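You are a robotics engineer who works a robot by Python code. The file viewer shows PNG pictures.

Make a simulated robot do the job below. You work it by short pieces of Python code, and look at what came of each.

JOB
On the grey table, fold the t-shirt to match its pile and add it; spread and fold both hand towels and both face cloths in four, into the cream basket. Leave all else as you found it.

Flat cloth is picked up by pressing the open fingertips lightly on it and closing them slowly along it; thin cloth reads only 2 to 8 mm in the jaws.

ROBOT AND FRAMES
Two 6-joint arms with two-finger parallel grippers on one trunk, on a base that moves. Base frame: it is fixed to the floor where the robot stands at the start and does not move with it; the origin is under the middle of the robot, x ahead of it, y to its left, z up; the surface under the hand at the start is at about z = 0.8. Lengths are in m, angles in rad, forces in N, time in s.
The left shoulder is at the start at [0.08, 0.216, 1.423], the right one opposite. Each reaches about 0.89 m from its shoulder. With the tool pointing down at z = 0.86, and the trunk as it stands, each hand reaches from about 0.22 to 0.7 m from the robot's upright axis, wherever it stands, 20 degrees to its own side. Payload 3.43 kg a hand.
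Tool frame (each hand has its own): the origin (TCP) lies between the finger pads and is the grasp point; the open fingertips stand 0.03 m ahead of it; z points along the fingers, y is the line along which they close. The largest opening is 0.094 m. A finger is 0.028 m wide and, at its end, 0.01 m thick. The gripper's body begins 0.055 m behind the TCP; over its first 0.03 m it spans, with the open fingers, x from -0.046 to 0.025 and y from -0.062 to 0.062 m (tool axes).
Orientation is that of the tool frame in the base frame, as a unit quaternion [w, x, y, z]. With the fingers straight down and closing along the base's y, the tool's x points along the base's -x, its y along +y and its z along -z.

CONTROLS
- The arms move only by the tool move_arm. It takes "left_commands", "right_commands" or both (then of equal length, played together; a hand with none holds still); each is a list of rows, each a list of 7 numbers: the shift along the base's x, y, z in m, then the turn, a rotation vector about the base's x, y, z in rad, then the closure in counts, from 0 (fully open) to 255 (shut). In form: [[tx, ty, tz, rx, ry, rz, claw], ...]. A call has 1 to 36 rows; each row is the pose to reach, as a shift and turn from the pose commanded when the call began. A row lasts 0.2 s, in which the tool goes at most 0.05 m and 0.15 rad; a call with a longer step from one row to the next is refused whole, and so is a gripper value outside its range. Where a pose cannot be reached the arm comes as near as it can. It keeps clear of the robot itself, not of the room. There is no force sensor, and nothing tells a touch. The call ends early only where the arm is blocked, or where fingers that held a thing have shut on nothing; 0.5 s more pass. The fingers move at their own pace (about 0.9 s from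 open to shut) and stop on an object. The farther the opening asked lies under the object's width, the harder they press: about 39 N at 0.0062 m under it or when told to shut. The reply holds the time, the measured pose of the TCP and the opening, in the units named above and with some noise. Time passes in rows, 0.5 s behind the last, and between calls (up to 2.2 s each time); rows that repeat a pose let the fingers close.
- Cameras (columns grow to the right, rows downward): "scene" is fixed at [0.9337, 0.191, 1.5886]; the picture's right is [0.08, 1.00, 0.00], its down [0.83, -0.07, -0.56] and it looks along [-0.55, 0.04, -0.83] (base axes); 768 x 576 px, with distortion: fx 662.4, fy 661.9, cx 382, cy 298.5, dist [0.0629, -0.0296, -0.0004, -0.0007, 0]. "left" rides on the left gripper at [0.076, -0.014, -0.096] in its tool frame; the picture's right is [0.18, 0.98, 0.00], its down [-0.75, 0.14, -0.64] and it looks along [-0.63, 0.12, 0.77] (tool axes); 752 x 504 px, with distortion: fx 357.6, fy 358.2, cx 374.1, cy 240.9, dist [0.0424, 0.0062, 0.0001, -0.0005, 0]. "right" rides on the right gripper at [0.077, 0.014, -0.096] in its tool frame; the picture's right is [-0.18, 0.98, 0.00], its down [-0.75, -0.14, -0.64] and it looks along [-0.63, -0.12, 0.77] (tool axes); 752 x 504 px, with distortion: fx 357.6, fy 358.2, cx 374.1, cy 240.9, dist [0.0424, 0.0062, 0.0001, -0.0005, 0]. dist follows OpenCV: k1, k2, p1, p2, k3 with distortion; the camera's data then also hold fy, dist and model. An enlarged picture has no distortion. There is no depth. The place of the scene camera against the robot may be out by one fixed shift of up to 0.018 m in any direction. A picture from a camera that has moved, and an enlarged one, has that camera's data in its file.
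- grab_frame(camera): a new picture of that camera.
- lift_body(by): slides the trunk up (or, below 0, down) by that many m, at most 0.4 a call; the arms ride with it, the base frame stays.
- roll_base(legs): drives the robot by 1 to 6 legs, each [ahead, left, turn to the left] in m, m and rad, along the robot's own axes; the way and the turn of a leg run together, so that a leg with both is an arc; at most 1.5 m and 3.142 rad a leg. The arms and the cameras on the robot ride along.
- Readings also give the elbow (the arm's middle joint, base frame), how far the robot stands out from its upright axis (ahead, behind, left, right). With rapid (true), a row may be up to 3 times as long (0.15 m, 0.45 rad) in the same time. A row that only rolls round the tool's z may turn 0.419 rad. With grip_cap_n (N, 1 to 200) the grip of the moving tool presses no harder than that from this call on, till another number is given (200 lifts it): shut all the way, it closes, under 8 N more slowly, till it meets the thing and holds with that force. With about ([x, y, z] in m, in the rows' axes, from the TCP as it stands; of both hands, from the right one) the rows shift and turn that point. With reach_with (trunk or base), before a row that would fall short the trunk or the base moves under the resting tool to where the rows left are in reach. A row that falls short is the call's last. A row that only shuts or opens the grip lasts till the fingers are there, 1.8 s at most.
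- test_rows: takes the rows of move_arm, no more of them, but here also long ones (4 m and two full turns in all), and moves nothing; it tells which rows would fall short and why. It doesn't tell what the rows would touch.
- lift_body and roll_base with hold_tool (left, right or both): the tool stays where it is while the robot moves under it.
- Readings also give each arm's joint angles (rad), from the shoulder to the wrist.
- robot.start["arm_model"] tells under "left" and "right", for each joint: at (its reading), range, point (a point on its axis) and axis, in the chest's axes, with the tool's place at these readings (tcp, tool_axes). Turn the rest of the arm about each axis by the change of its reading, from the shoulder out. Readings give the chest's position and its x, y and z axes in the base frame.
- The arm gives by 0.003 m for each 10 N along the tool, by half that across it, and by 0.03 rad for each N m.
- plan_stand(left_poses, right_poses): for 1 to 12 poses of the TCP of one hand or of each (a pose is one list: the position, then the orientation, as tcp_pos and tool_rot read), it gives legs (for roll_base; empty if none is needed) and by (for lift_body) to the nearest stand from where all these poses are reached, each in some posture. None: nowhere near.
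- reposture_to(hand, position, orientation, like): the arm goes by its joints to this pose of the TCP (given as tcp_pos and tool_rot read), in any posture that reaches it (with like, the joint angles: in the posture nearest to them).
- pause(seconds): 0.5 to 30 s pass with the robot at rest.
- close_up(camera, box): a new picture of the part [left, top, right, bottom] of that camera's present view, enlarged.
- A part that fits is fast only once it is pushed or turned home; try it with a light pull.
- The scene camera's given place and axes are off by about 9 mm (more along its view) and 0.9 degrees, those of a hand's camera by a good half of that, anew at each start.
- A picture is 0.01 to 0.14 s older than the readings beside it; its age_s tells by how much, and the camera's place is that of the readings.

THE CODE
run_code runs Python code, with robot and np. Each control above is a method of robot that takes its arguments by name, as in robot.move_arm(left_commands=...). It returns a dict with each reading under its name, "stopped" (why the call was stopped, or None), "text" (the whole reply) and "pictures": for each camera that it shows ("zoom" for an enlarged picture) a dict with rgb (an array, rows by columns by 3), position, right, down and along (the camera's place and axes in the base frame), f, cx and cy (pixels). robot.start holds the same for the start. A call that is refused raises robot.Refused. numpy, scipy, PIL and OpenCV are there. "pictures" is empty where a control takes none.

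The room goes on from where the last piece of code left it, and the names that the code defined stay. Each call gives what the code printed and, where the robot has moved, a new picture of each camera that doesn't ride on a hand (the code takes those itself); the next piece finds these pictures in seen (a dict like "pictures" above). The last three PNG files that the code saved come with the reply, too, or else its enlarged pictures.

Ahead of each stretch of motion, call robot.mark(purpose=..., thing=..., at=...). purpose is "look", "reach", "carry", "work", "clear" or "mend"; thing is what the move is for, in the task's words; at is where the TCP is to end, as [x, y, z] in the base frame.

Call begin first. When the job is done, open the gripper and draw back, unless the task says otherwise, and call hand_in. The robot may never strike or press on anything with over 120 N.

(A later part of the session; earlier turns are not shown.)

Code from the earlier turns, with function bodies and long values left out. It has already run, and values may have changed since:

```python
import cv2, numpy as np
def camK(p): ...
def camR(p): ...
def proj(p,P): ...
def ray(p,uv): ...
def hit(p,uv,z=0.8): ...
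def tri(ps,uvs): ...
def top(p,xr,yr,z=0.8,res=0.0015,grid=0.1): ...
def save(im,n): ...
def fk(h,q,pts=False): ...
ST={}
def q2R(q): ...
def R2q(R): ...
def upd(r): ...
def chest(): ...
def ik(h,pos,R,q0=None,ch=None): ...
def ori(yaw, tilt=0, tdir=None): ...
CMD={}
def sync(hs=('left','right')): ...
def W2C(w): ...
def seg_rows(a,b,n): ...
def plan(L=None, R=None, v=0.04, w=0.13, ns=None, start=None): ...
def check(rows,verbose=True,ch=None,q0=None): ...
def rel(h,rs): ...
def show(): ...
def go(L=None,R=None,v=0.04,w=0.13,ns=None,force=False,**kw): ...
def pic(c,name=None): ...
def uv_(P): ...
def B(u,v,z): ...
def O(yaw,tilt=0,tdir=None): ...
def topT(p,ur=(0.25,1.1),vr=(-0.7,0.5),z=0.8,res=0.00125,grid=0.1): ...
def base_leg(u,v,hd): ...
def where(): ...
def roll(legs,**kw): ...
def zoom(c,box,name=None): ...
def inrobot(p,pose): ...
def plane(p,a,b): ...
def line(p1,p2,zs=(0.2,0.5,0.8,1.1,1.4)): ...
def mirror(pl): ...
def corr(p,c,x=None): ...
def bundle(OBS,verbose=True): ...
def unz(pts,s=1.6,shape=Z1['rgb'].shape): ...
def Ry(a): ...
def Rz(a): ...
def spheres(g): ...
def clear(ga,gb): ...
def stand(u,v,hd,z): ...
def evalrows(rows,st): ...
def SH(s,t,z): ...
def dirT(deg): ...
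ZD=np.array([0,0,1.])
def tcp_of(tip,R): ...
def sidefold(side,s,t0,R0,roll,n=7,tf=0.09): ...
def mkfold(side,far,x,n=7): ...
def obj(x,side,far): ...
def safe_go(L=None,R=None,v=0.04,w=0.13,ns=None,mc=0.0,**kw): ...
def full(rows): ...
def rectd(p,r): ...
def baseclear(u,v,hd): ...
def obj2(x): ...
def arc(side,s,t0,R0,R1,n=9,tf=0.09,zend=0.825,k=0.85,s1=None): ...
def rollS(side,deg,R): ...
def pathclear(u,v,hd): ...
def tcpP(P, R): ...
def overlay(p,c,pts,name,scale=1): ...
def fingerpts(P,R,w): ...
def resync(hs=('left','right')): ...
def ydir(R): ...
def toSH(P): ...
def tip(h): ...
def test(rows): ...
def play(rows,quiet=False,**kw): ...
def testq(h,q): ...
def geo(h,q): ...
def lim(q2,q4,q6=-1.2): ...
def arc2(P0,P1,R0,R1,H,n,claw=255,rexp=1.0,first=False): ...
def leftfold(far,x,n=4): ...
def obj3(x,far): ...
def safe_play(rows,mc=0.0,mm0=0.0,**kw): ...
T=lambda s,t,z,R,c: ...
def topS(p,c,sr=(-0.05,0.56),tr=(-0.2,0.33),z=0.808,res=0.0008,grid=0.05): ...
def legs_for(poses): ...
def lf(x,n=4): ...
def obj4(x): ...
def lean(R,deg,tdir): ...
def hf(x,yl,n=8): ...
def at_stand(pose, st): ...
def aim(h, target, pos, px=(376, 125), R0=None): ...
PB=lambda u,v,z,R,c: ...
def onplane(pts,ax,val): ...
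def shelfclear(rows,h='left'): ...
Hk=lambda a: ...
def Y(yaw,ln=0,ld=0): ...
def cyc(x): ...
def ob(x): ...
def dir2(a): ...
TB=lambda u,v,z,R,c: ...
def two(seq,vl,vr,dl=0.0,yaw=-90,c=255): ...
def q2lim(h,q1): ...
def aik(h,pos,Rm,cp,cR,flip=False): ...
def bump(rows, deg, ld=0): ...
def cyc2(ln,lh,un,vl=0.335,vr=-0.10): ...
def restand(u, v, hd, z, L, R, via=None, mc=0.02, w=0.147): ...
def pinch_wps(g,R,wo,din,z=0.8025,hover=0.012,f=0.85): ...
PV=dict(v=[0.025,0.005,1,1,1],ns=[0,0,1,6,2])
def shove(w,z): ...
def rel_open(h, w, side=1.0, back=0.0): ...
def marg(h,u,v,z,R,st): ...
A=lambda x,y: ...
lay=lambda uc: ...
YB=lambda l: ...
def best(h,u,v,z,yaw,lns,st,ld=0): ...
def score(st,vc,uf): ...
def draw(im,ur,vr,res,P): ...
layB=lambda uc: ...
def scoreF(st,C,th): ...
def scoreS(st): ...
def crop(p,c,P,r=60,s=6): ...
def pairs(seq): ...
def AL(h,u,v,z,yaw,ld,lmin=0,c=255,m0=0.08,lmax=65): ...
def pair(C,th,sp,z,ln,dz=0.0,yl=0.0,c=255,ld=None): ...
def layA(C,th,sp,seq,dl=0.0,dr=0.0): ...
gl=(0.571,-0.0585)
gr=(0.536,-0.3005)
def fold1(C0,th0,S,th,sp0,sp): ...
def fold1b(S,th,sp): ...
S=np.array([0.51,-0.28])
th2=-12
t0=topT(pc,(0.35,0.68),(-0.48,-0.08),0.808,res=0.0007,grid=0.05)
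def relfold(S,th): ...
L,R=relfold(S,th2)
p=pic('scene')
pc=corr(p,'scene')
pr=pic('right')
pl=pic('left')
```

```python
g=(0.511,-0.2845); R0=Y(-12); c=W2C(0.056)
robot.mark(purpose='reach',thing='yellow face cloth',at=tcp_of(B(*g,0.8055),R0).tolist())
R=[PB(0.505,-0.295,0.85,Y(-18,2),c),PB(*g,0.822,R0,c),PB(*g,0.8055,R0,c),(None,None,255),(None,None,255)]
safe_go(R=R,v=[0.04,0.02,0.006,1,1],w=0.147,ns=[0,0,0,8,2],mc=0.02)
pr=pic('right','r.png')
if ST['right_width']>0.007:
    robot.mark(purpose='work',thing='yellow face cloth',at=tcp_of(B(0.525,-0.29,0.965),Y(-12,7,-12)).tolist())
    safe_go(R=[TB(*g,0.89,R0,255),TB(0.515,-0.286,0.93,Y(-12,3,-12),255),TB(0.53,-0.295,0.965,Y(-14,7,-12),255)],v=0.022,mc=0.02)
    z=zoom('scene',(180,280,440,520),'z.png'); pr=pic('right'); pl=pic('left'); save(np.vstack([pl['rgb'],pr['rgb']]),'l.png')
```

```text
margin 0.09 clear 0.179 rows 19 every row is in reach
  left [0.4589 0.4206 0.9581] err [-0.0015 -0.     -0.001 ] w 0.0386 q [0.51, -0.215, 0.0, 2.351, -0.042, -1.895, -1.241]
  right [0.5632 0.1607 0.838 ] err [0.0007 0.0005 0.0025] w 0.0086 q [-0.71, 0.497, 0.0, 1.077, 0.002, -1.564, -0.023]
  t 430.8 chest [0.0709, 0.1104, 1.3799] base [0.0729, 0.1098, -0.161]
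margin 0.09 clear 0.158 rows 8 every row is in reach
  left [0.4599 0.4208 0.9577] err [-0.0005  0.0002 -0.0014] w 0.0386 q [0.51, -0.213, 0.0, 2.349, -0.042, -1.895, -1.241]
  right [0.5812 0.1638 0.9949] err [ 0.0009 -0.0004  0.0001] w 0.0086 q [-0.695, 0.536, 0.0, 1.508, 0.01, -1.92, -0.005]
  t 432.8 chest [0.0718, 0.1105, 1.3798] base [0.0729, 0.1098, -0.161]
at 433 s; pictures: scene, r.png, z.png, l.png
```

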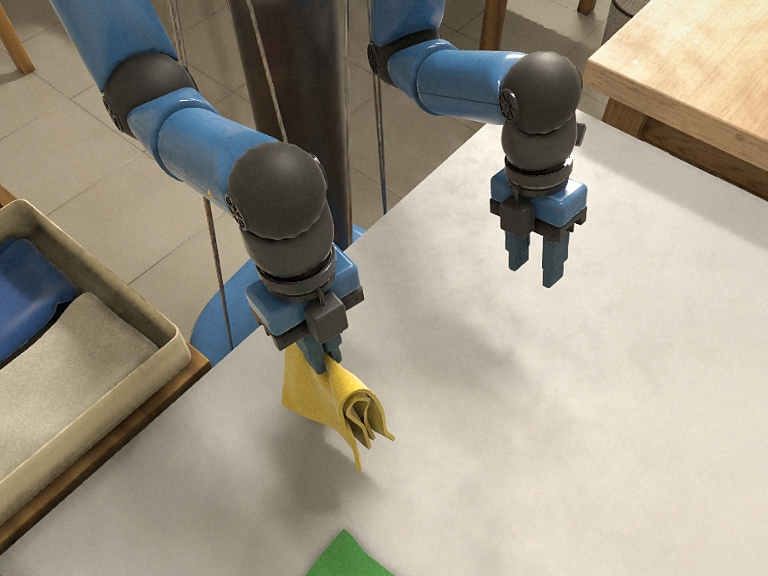

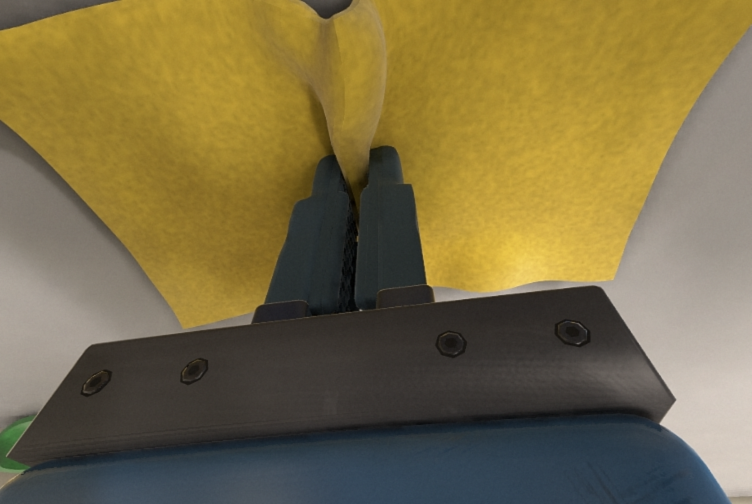

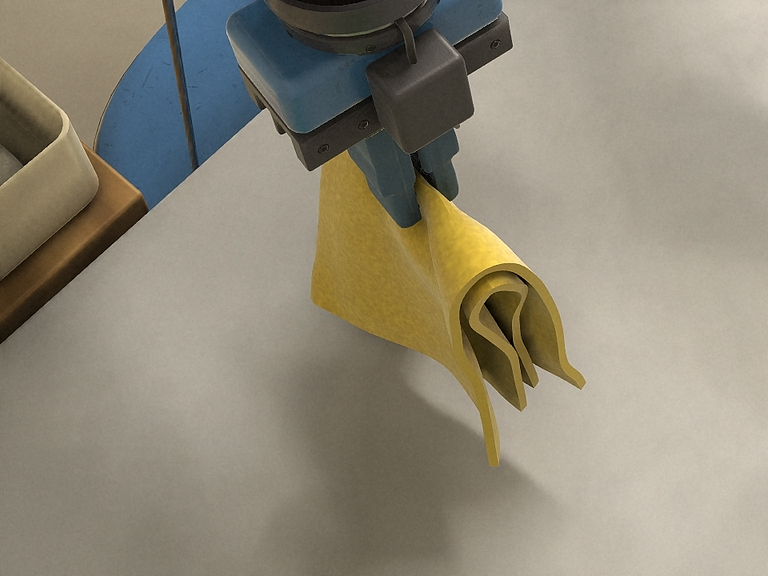

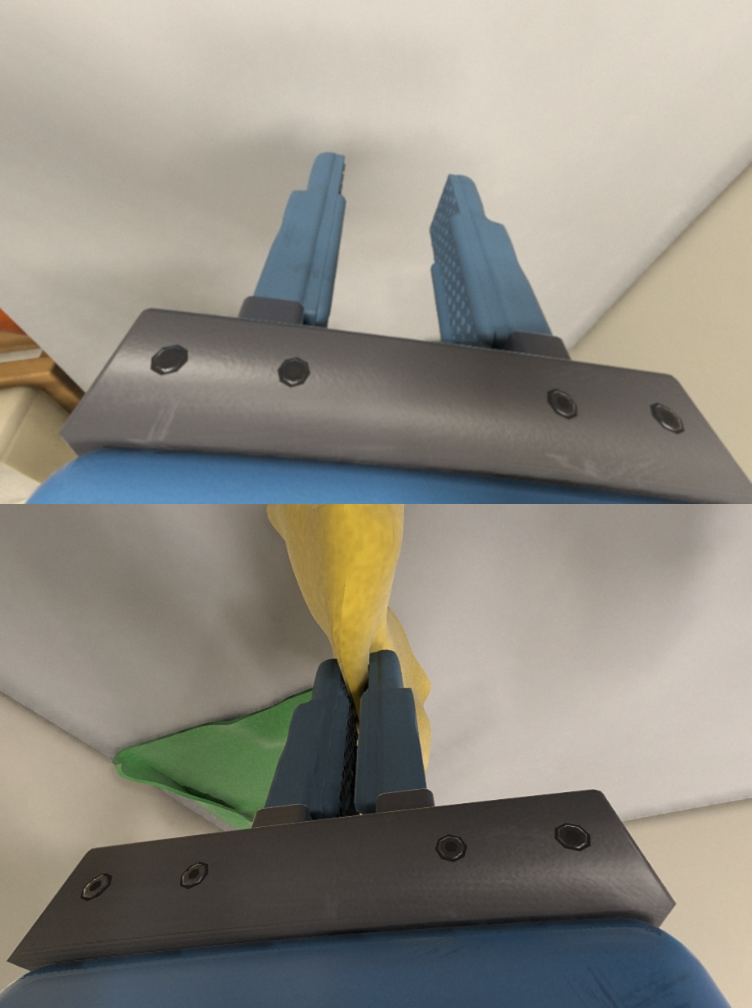

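```python
uc=0.078; Y0=lambda l:Y(0,l,-90); AL.log=[]
robot.mark(purpose='carry',thing='yellow face cloth',at=tcp_of(B(uc,-0.44,0.85),Y0(25)).tolist())
R=[AL('right',0.50,-0.44,1.0,-12,-35,10),AL('right',0.36,-0.54,1.025,-7,-60,18),AL('right',0.18,-0.58,1.02,-2,-82,24),AL('right',uc,-0.59,0.995,0,-90,28)]
print(AL.log)
rest=[TB(uc,-0.603,0.957,Y0(30),255),TB(uc,-0.56,0.937,Y0(28),255),TB(uc,-0.50,0.892,Y0(27),255),TB(uc,-0.455,0.862,Y0(26),255),TB(uc,-0.44,0.85,Y0(25),255)]
rows=plan(R=R+rest,v=0.04); print(evalrows(full(rows),chest()),test(rows)[:300])
safe_go(R=R,v=[0.03,0.035,0.035,0.025],mc=0.02)
pr=pic('right','r.png'); save(topT(corr(pr,'right'),(-0.05,0.35),(-0.72,-0.3),0.826,res=0.0007,grid=0.05),'t.png')
```

```text
[('r', 10), ('r', 22), ('r', 28), ('r', 28)]
(np.float64(0.05286111575384189), np.float64(0.2015249663472683)) every row is in reach
margin 0.05 clear 0.190 rows 22 every row is in reach
  left [0.4596 0.4205 0.9578] err [-0.0008 -0.0001 -0.0013] w 0.0386 q [0.51, -0.213, 0.0, 2.349, -0.042, -1.895, -1.241]
  right [ 0.4626 -0.3523  1.0213] err [ 0.0002 -0.0002 -0.0002] w 0.0086 q [0.391, 0.065, 0.0, 2.224, -0.112, -1.803, -1.384]
  t 438.7 chest [0.0714, 0.1102, 1.3799] base [0.0729, 0.1098, -0.161]
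at 439 s; pictures: scene, r.png, t.png
```

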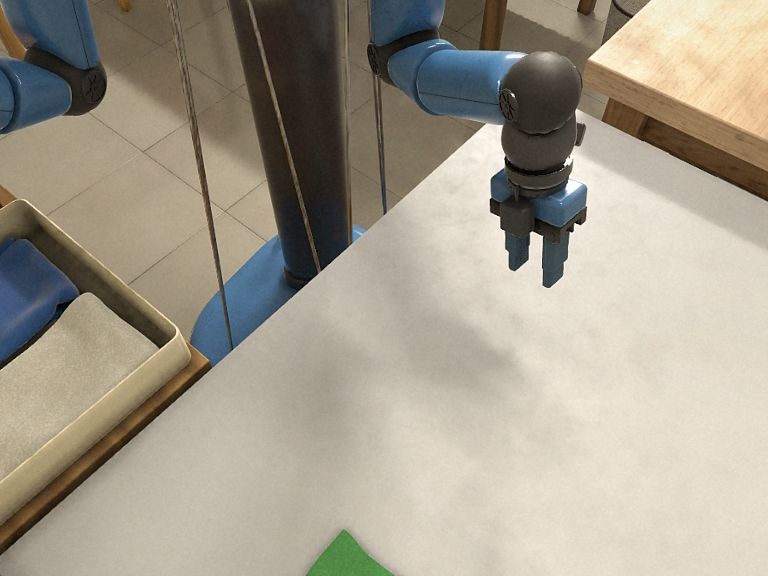

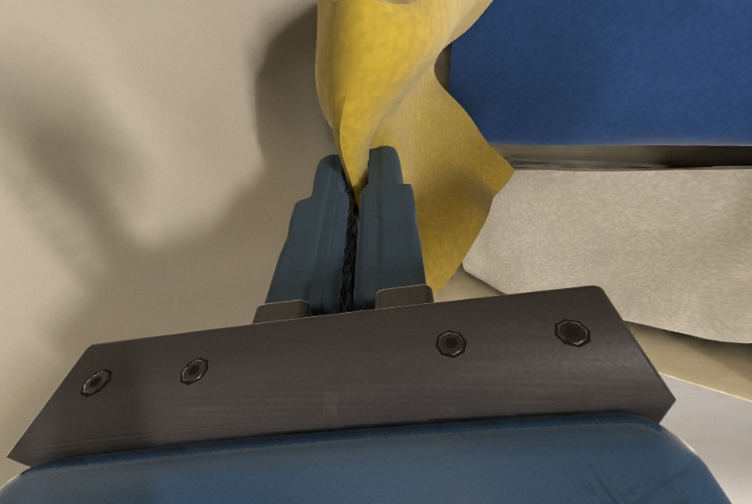

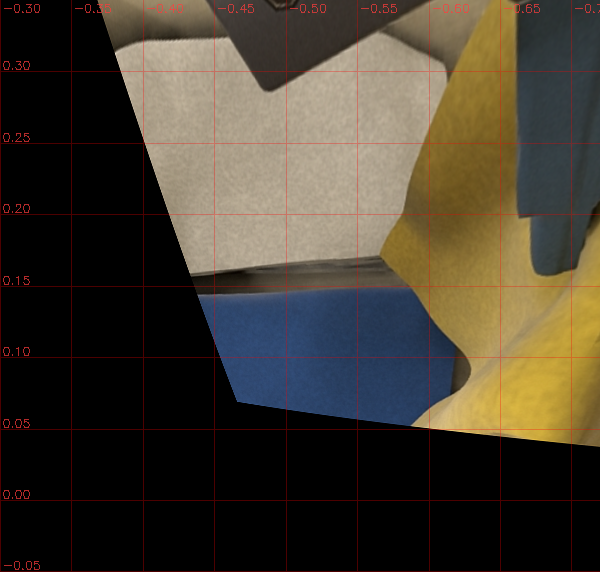

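```python
uc=0.076
R=[TB(uc,-0.605,0.962,Y0(29),255),TB(uc,-0.55,0.942,Y0(28),255),TB(uc,-0.50,0.908,Y0(27),255),TB(uc,-0.455,0.872,Y0(26),255),TB(uc,-0.43,0.851,Y0(25),255)]
safe_go(R=R,v=[0.018,0.018,0.018,0.018,0.013],mc=0.02)
pr=pic('right','r.png'); z=zoom('scene',(0,150,260,450),'z.png')
```

```text
margin 0.11 clear 0.281 rows 18 every row is in reach
  left [0.4595 0.4207 0.9578] err [-0.0009  0.0001 -0.0013] w 0.0386 q [0.51, -0.213, 0.0, 2.349, -0.042, -1.895, -1.241]
  right [ 0.3482 -0.2411  0.8778] err [-0.0006  0.0003 -0.0004] w 0.0086 q [0.211, -0.489, 0.0, 2.241, -0.171, -1.349, -1.15]
  t 444.7 chest [0.0714, 0.1104, 1.3799] base [0.0729, 0.1098, -0.161]
at 445 s; pictures: scene, r.png, z.png
```

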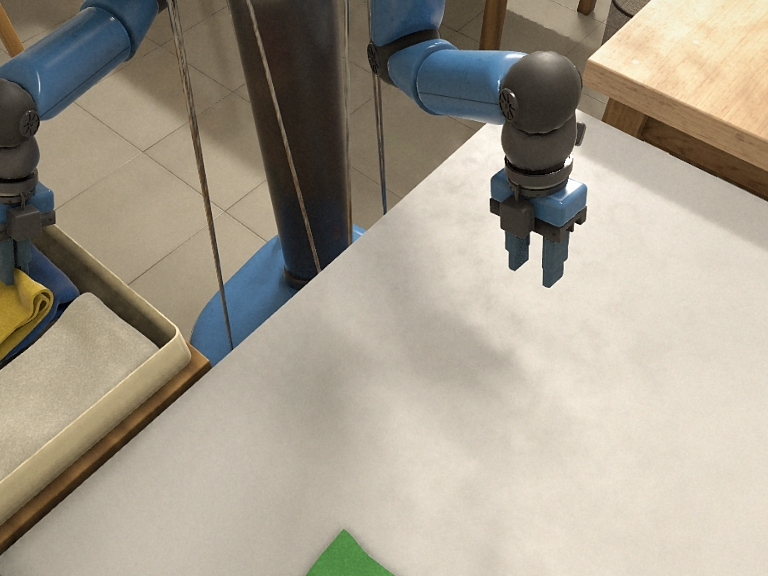

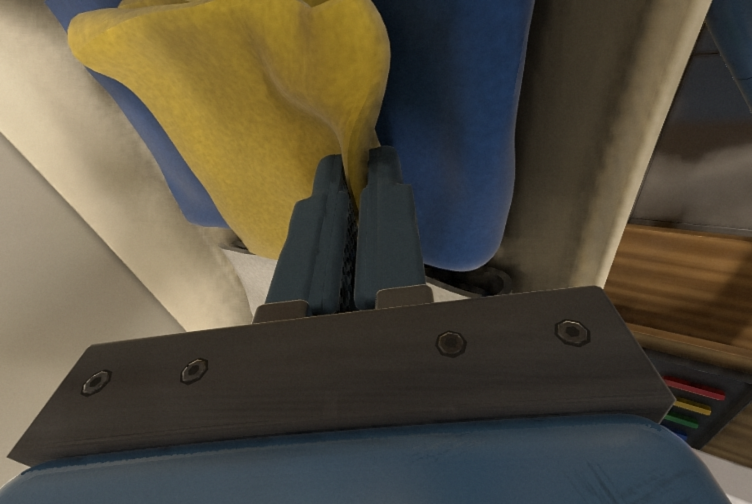

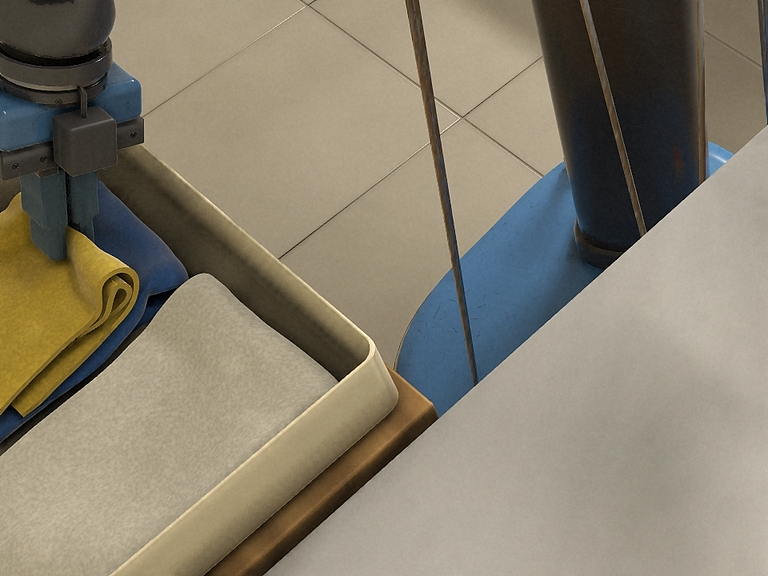

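```python
for u_ in(0.654,0.662,0.669): print(u_,[round(marg('left',u_,-0.402,0.8025,Y(-92,l,-60),chest()),2) for l in(0,2,4)],[round(marg('left',u_,-0.402,0.8025,Y(-92,l,-92),chest()),2) for l in(3,6)])
robot.mark(purpose='clear',thing='yellow face cloth',at=tcp_of(B(0.11,-0.49,0.985),Y(-10,22,-80)).tolist())
po=rel_open('right',0.034,side=0.6); AL.log=[]
R=[po,(po[0]+ZD*0.035,None,None),AL('right',0.085,-0.455,0.935,0,-90,22,W2C(0.04)),AL('right',0.11,-0.49,0.985,-10,-80,20,W2C(0.045))]
L=[None,TB(0.645,-0.09,0.93,Y(-95,12,-20),W2C(0.04)),TB(0.66,-0.24,0.92,Y(-93,6,-40),W2C(0.04)),TB(0.654,-0.385,0.89,Y(-92,0),W2C(0.04))]
print(AL.log)
safe_go(L=L,R=R,v=[0.01,0.03,0.04,0.04],ns=[4,2,0,0],mc=0.02)
pr=pic('right'); pl=pic('left'); save(np.vstack([pl['rgb'],pr['rgb']]),'l.png'); z=zoom('scene',(0,150,260,450),'z.png')
save(np.hstack([topT(corr(pr,'right'),(-0.05,0.3),(-0.68,-0.33),0.843,res=0.0007,grid=0.05),topT(corr(pl,'left'),(0.57,0.92),(-0.68,-0.33),0.805,res=0.0007,grid=0.05)]),'t.png')
```

```text
0.654 [np.float64(0.19), np.float64(0.29), np.float64(0.37)] [np.float64(0.31), np.float64(0.4)]
0.662 [np.float64(0.13), np.float64(0.24), np.float64(0.33)] [np.float64(0.26), np.float64(0.36)]
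0.669 [np.float64(0.06), np.float64(0.19), np.float64(0.29)] [np.float64(0.22), np.float64(0.32)]
[('r', 22), ('r', 24)]
margin 0.04 clear 0.285 rows 15 every row is in reach
  left [0.7345 0.1905 0.9194] err [-0.0002  0.0003 -0.0006] w 0.0386 q [-0.056, 0.632, 0.0, 1.103, 0.005, -1.737, -0.604]
  right [ 0.4149 -0.2617  1.0117] err [ 0.0006  0.     -0.0007] w 0.0445 q [0.25, -0.138, 0.0, 2.433, -0.086, -1.881, -1.061]
  t 449.3 chest [0.072, 0.1102, 1.3799] base [0.0729, 0.1098, -0.161]
Traceback (most recent call last):
  File "code185", line 9, in <module>
    save(np.hstack([topT(corr(pr,'right'),(-0.05,0.3),(-0.68,-0.33),0.843,res=0.0007,grid=0.05),topT(corr(pl,'left'),(0.57,0.92),(-0.68,-0.33),0.805,res=0.0007,grid=0.05)]),'t.png')
         ~~~~~~~~~^^^^^^^^^^^^^^^^^^^^^^^^^^^^^^^^^^^^^^^^^^^^^^^^^^^^^^^^^^^^^^^^^^^^^^^^^^^^^^^^^^^^^^^^^^^^^^^^^^^^^^^^^^^^^^^^^^^^^^^^^^^^^^^^^^^^^^^^^^^^^^^^^^^^^^^^^^
ValueError: all the input array dimensions except for the concatenation axis must match exactly, but along dimension 0, the array at index 0 has size 500 and the array at index 1 has size 501
at 449 s; pictures: scene, l.png, z.png
```

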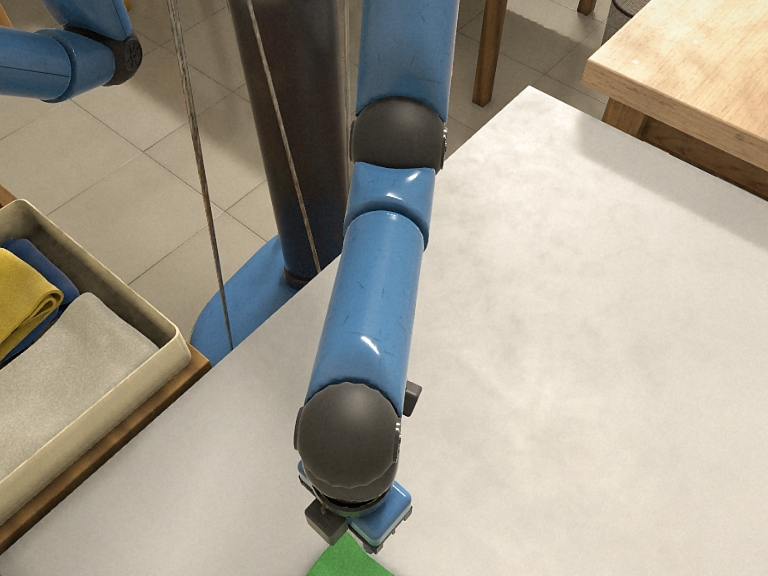

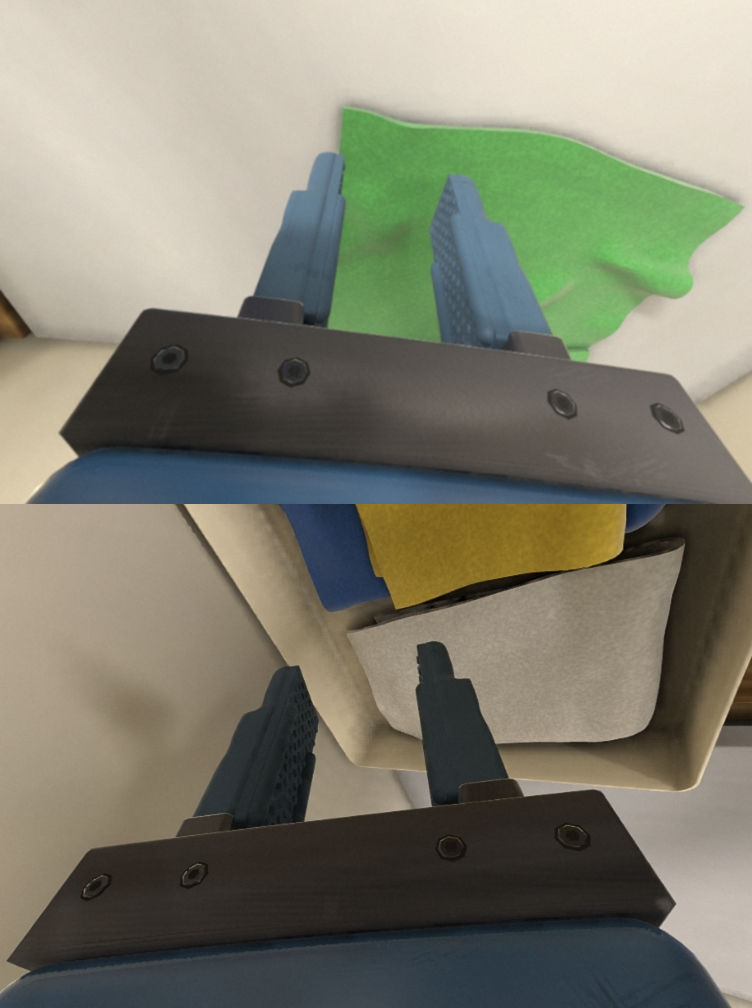

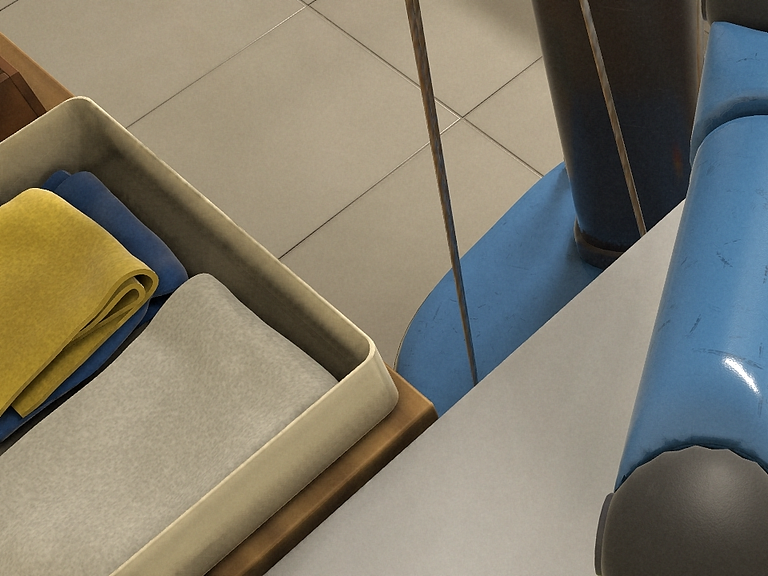

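```python
lc=corr(pl,'left'); print(uv_(hit(lc,[(343,107),(342,150),(410,126),(500,129)],0.805)).round(4))
k=uv_(hit(lc,[(343,107)],0.805))[0][:2]; RL=Y(-91); gl=k+0.0265*dir2(-1)+0.017*dir2(-91); print(gl)
robot.mark(purpose='reach',thing='green face cloth',at=PB(*gl,0.8025,RL,255)[0].tolist())
safe_go(L=pinch_wps(gl,RL,0.041,-1,hover=0.012),**PV)
zl2=zoom('left',(260,40,520,214),'zl.png')
```

```text
[[ 0.6268 -0.3831  0.805 ]
 [ 0.6285 -0.4096  0.805 ]
 [ 0.6674 -0.388   0.805 ]
 [ 0.7206 -0.3818  0.805 ]]
[ 0.653  -0.4005]
margin 0.10 clear 0.321 rows 16 every row is in reach
  left [0.7558 0.1889 0.8339] err [-0.0001 -0.0002  0.0014] w 0.0043 q [-0.051, 0.799, 0.0, 0.518, 0.003, -1.314, -0.595]
  right [ 0.4141 -0.2618  1.012 ] err [-0.0002 -0.0001 -0.0004] w 0.0445 q [0.25, -0.138, 0.0, 2.433, -0.086, -1.88, -1.061]
  t 453.6 chest [0.0708, 0.11, 1.3799] base [0.0729, 0.1098, -0.161]
at 454 s; pictures: scene, zl.png
```

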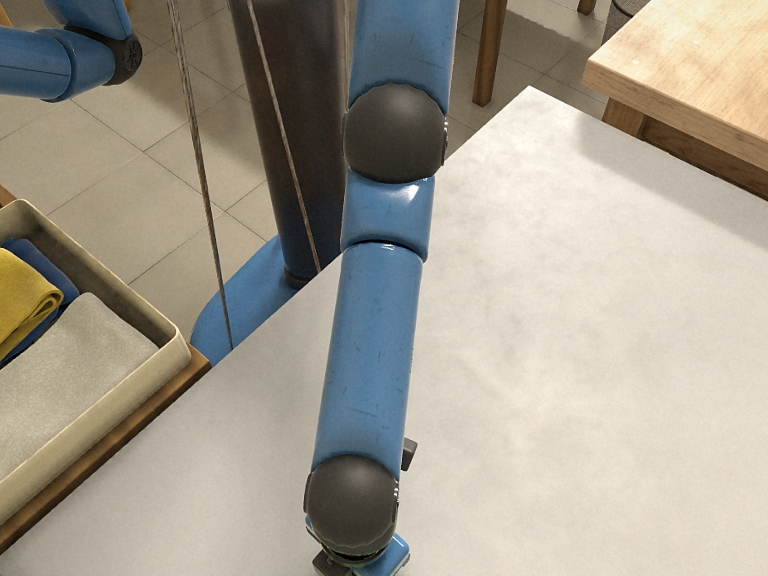

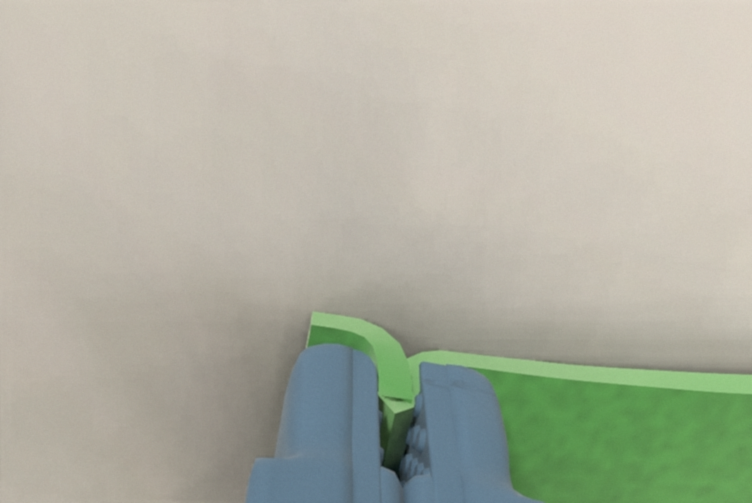

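```python
robot.mark(purpose='work',thing='green face cloth',at=tcp_of(B(0.615,-0.15,0.82),Y(-108)).tolist()); AL.log=[]
L=[TB(0.667,-0.395,0.815,Y(-91),255),TB(0.648,-0.29,0.82,Y(-98),255),TB(0.615,-0.15,0.82,Y(-108),255)]
R=[AL('right',0.14,-0.495,0.985,-18,-75,20,W2C(0.045)),AL('right',0.30,-0.48,0.97,-60,-50,14,W2C(0.045)),AL('right',0.46,-0.41,0.92,-108,-30,4,W2C(0.045))]
print(AL.log)
safe_go(L=L,R=R,v=[0.012,0.03,0.03],w=0.147,mc=0.02)
pr=pic('right','r.png'); p=pic('scene'); pc=corr(p,'scene')
ims=[topT(c_,(0.35,0.9),(-0.62,-0.08),0.805,res=0.0008,grid=0.05) for c_ in(pc,corr(pr,'right'))]; save(np.hstack(ims),'t.png')
```

```text
[('r', 24), ('r', 18), ('r', 4)]
margin 0.06 clear 0.154 rows 16 every row is in reach
  left [0.5407 0.3291 0.8499] err [-0.0002  0.0003 -0.0001] w 0.0043 q [0.208, 0.007, 0.0, 1.798, -0.002, -1.805, -1.152]
  right [0.6132 0.035  0.9494] err [ 0.      0.0002 -0.0005] w 0.0445 q [-0.454, 0.463, 0.0, 1.484, -0.005, -1.874, 1.393]
  t 457.4 chest [0.0717, 0.1102, 1.3799] base [0.0729, 0.1099, -0.161]
at 458 s; pictures: scene, r.png, t.png
```

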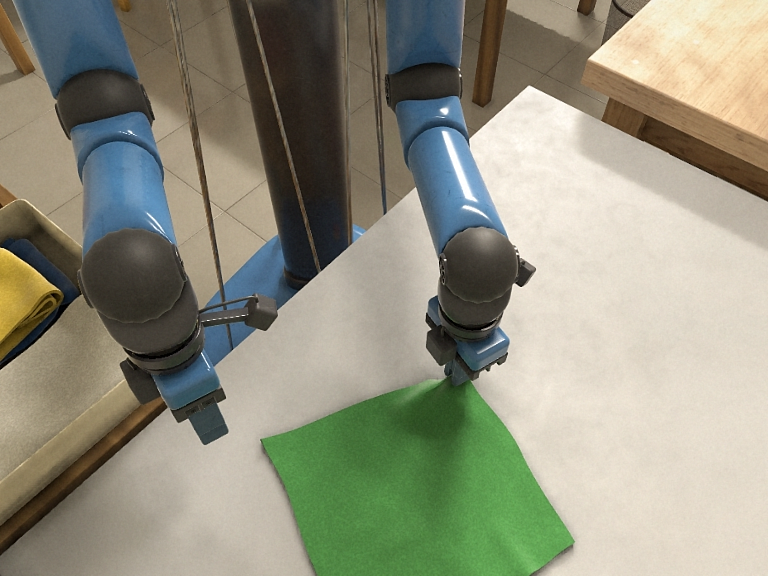

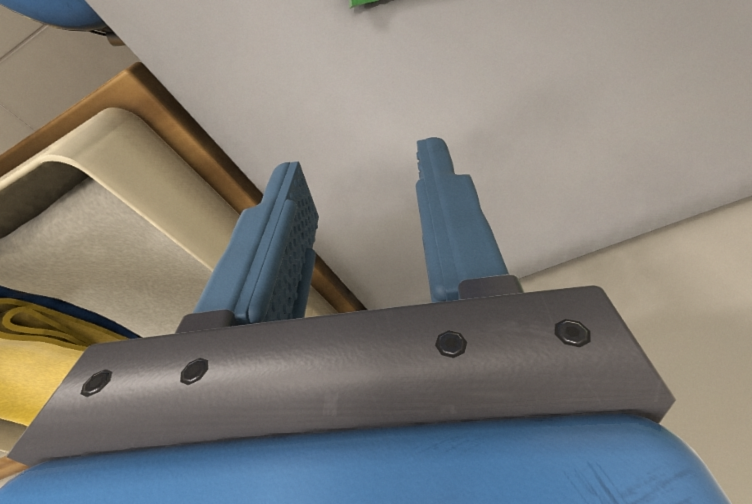

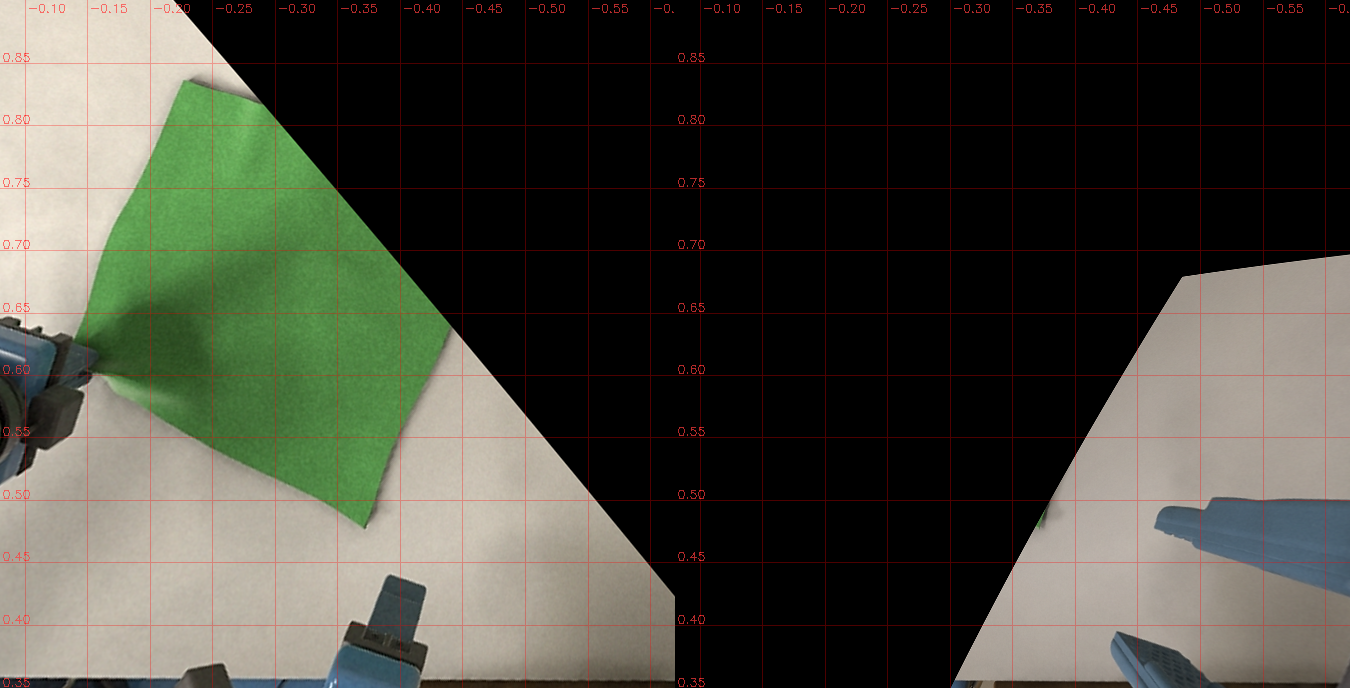

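```python
robot.mark(purpose='work',thing='green face cloth',at=tcp_of(B(0.485,-0.085,0.813),Y(-96)).tolist())
safe_go(L=[TB(0.50,-0.092,0.82,Y(-97),255),TB(0.485,-0.085,0.813,Y(-96),255)],v=[0.025,0.012],mc=0.02,quiet=True)
robot.mark(purpose='clear',thing='green face cloth',at=tcp_of(B(0.56,-0.09,0.89),Y(-96,3)).tolist())
c=W2C(0.044); d3=B(*dir2(-6),0); p0=CMD['left'][0]
L=[(p0-d3*0.022+ZD*0.001,None,c),(p0-d3*0.032+ZD*0.008,None,c),(p0-d3*0.028+ZD*0.05,None,c),AL('left',0.56,-0.09,0.89,-96,-6,2,c)]
R=[None,None,None,AL('right',0.53,-0.35,0.89,-98,-20,1,c)]
safe_go(L=L,R=R,v=[0.01,0.01,0.022,0.04],ns=[5,0,0,0],mc=0.02)
pr=pic('right'); pl=pic('left'); save(np.vstack([pl['rgb'],pr['rgb']]),'l.png')
p=pic('scene'); pc=corr(p,'scene'); ur,vr_=(0.35,0.8),(-0.45,0.0)
save(np.hstack([topT(c_,ur,vr_,0.805,res=0.0008,grid=0.05) for c_ in(pc,corr(pl,'left'),corr(pr,'right'))]),'t.png')
```

```text
margin 0.13 clear 0.150 rows 8 every row is in reach
margin 0.10 clear 0.109 rows 12 every row is in reach
  left [0.4561 0.3303 0.9192] err [-0.0003  0.0006 -0.0005] w 0.0441 q [0.166, -0.244, 0.0, 2.258, -0.089, -1.911, -0.935]
  right [0.6216 0.127  0.9193] err [-0.0002 -0.0001 -0.0007] w 0.0445 q [-0.607, 0.606, 0.0, 1.147, -0.007, -1.733, 1.375]
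  t 462.5 chest [0.0715, 0.1102, 1.3799] base [0.0729, 0.1098, -0.161]
at 463 s; pictures: scene, l.png, t.png
```

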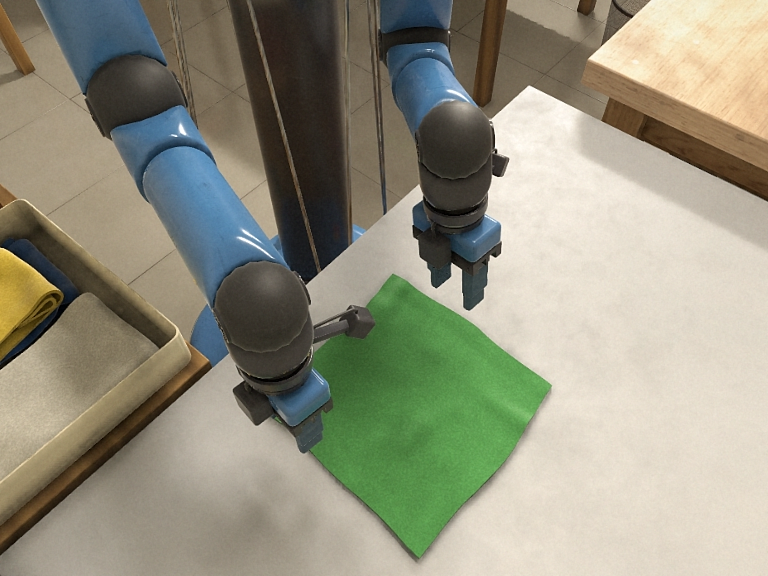

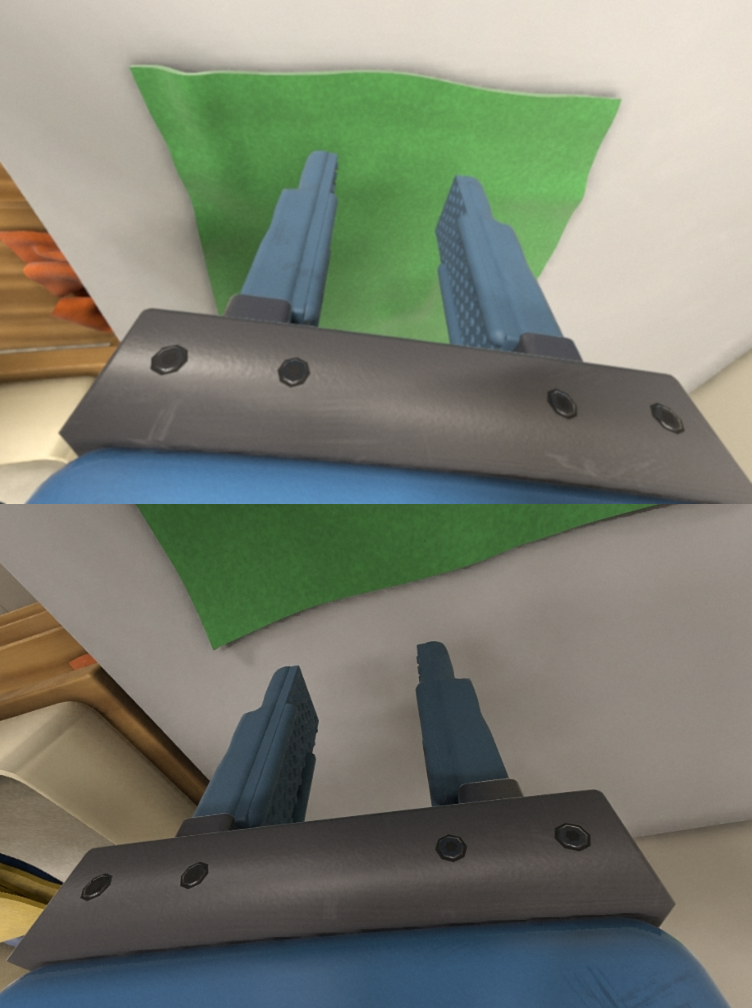

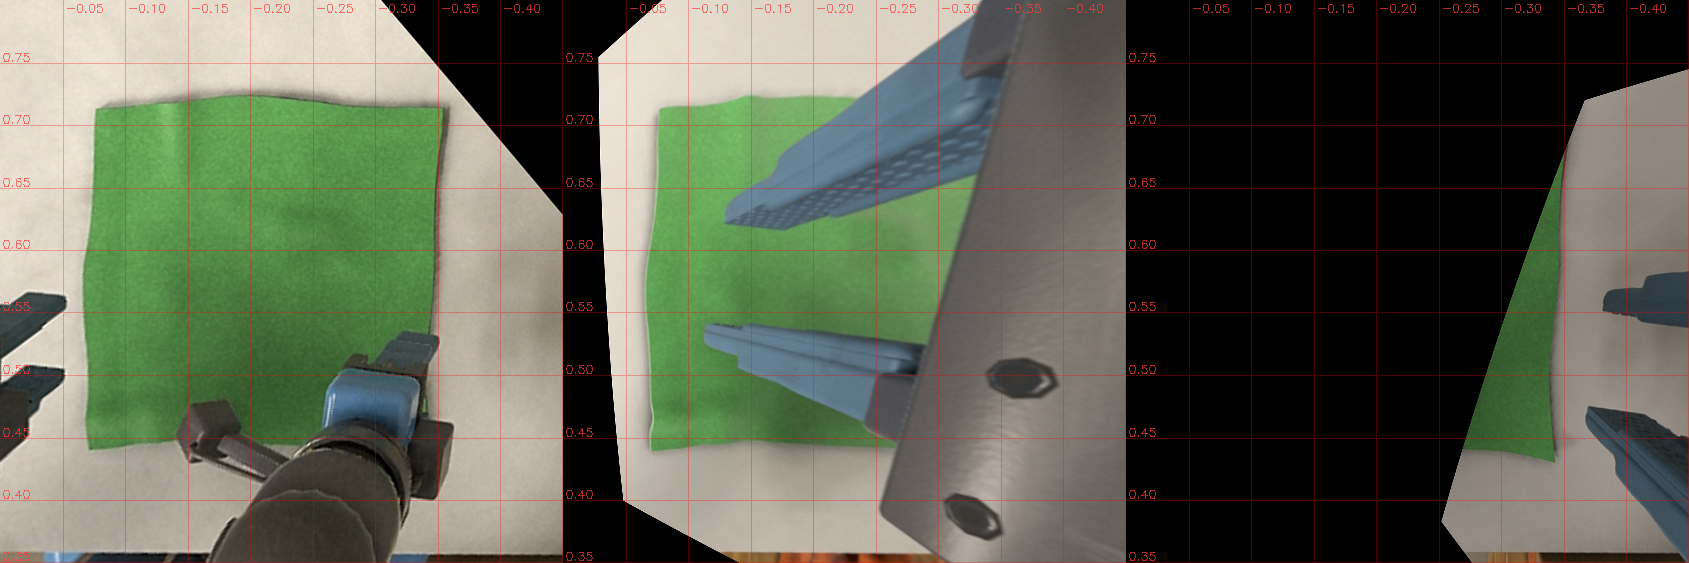

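```python
V=Y(-91); gl=(0.575,-0.086); gr=(0.573,-0.328); c=W2C(0.044)
print(marg('right',*gr,0.8025,V,chest()))
robot.mark(purpose='reach',thing='green face cloth',at=tcp_of(B(*gr,0.8025),V).tolist())
L=[PB(*gl,0.83,V,c),PB(*gl,0.812,V,c),PB(*gl,0.8025,V,c),(None,None,255),(None,None,255)]
R=[PB(*gr,0.83,V,c),PB(*gr,0.812,V,c),PB(*gr,0.8025,V,c),(None,None,255),(None,None,255)]
safe_go(L=L,R=R,v=[0.03,0.018,0.005,1,1],ns=[0,0,0,7,2])
pr=pic('right'); pl=pic('left'); save(np.vstack([pl['rgb'],pr['rgb']]),'l0.png')
if min(ST['left_width'],ST['right_width'])>0.003:
    S=np.array([0.51,-0.28]); th2=-10
    robot.mark(purpose='work',thing='green face cloth',at=fold1b(S,th2,0.25)[1][-1][0].tolist())
    L,R=fold1((np.array(gl)+gr)/2,-0.5,S,th2,0.242,0.249); print(AL.log)
    safe_go(L=L,R=R,v=[0.018,0.022,0.025,0.022])
    pr=pic('right'); pl=pic('left'); save(np.vstack([pl['rgb'],pr['rgb']]),'l.png')
```

```text
-0.21015248450769597
margin -0.21 clear 0.089 rows 15 every row is in reach
  left [0.4672 0.3459 0.8339] err [-0.0002  0.0001  0.0014] w 0.0055 q [0.283, -0.195, 0.0, 1.95, 0.003, -1.752, -0.932]
  right [0.6354 0.1726 0.8343] err [-0.0017 -0.0006  0.0018] w 0.0062 q [-0.665, 0.934, 0.0, 0.246, -0.002, -1.178, 1.312]
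  t 474.0 chest [0.071, 0.1102, 1.3799] base [0.0729, 0.1098, -0.161]
[('l', 1), ('r', 1), ('l', 16), ('r', 8), ('l', 23), ('r', 13), ('l', 19), ('r', 15)]
margin 0.07 clear 0.090 rows 13 every row is in reach
  left [0.5573 0.3138 0.97  ] err [ 0.0003  0.0003 -0.0004] w 0.0051 q [0.051, -0.003, 0.0, 2.168, -0.223, -1.904, -0.953]
  right [0.7021 0.1103 0.97  ] err [ 0.0006 -0.0004 -0.001 ] w 0.0039 q [-0.503, 0.689, 0.0, 1.138, 0.068, -1.574, 1.312]
  t 477.1 chest [0.0723, 0.1103, 1.3799] base [0.073, 0.1098, -0.161]
at 477 s; pictures: scene, l0.png, l.png
```

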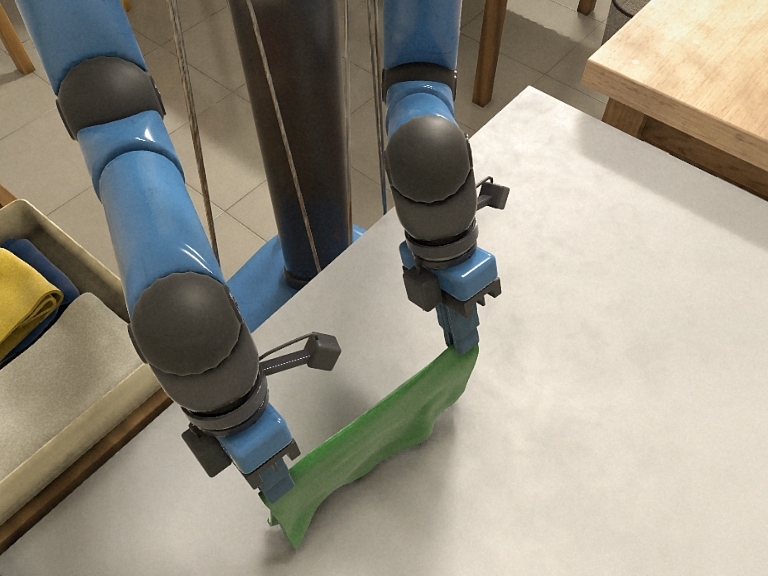

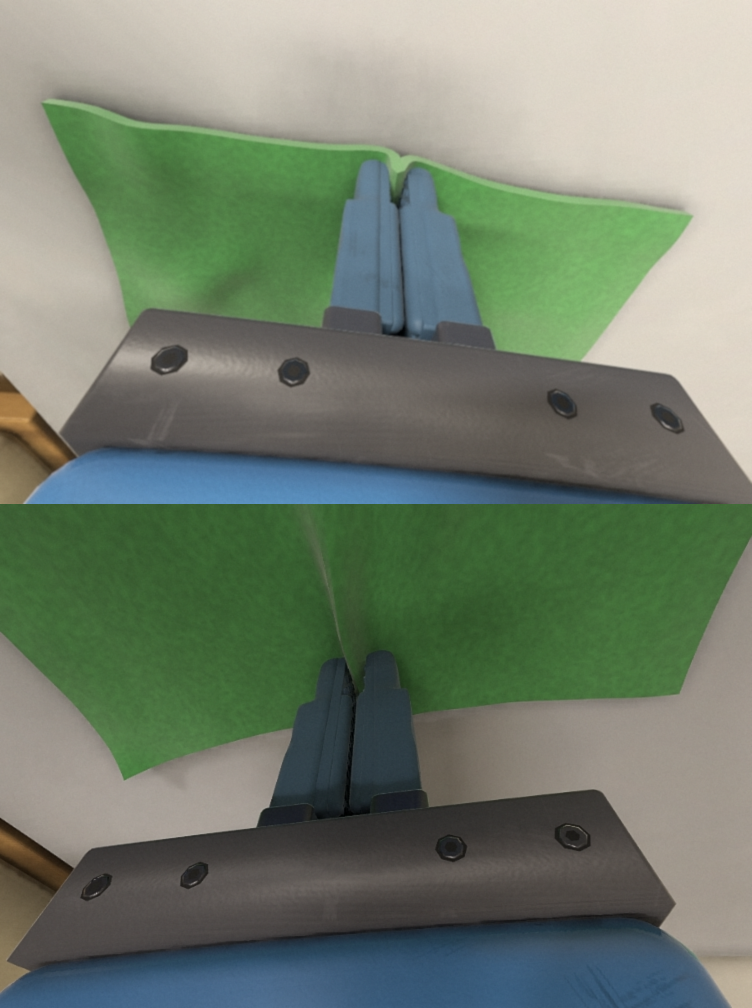

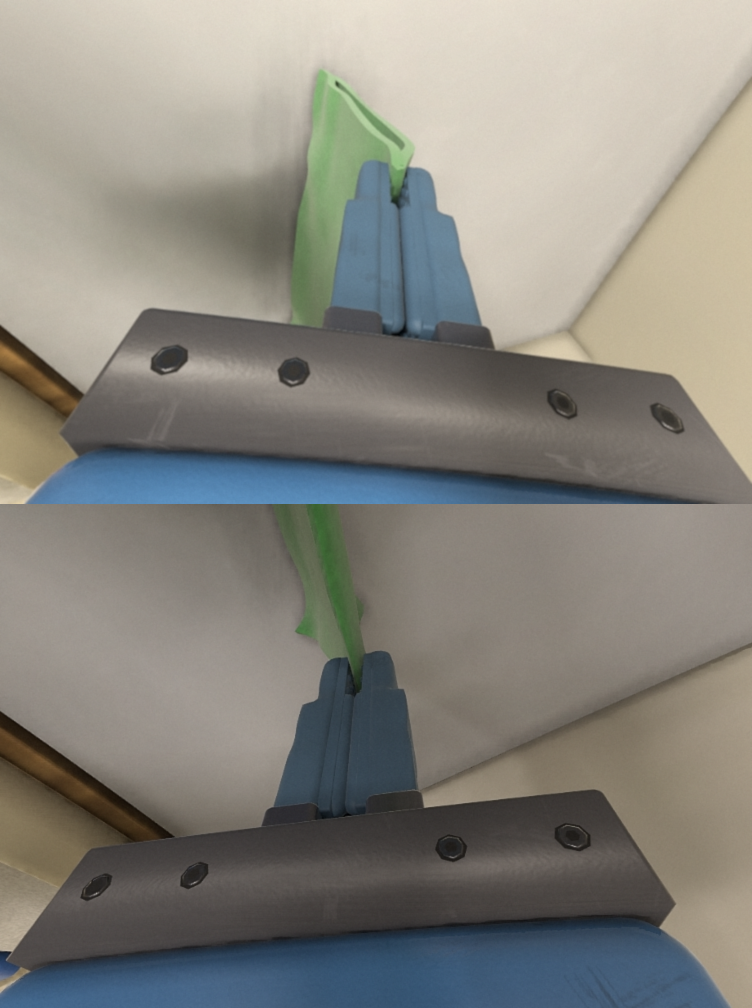

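```python
d=dir2(th2)
L,R=pairs([(S+0.05*d,th2,0.248,0.915,20),(S-0.003*d,th2,0.248,0.868,27),(S-0.042*d,th2,0.248,0.834,32),(S-0.055*d,th2,0.248,0.819,34)])
safe_go(L=L,R=R,v=[0.018,0.02,0.018,0.012],quiet=True)
p=pic('scene'); pc=corr(p,'scene'); t0=topT(pc,(0.35,0.68),(-0.48,-0.08),0.808,res=0.0007,grid=0.05); save(t0,'t.png')
z=zoom('scene',(190,400,370,540),'z.png')
pr=pic('right'); pl=pic('left'); save(np.vstack([pl['rgb'],pr['rgb']]),'l.png')
```

```text
margin 0.12 clear 0.095 rows 14 every row is in reach
at 482 s; pictures: scene, t.png, z.png, l.png
```

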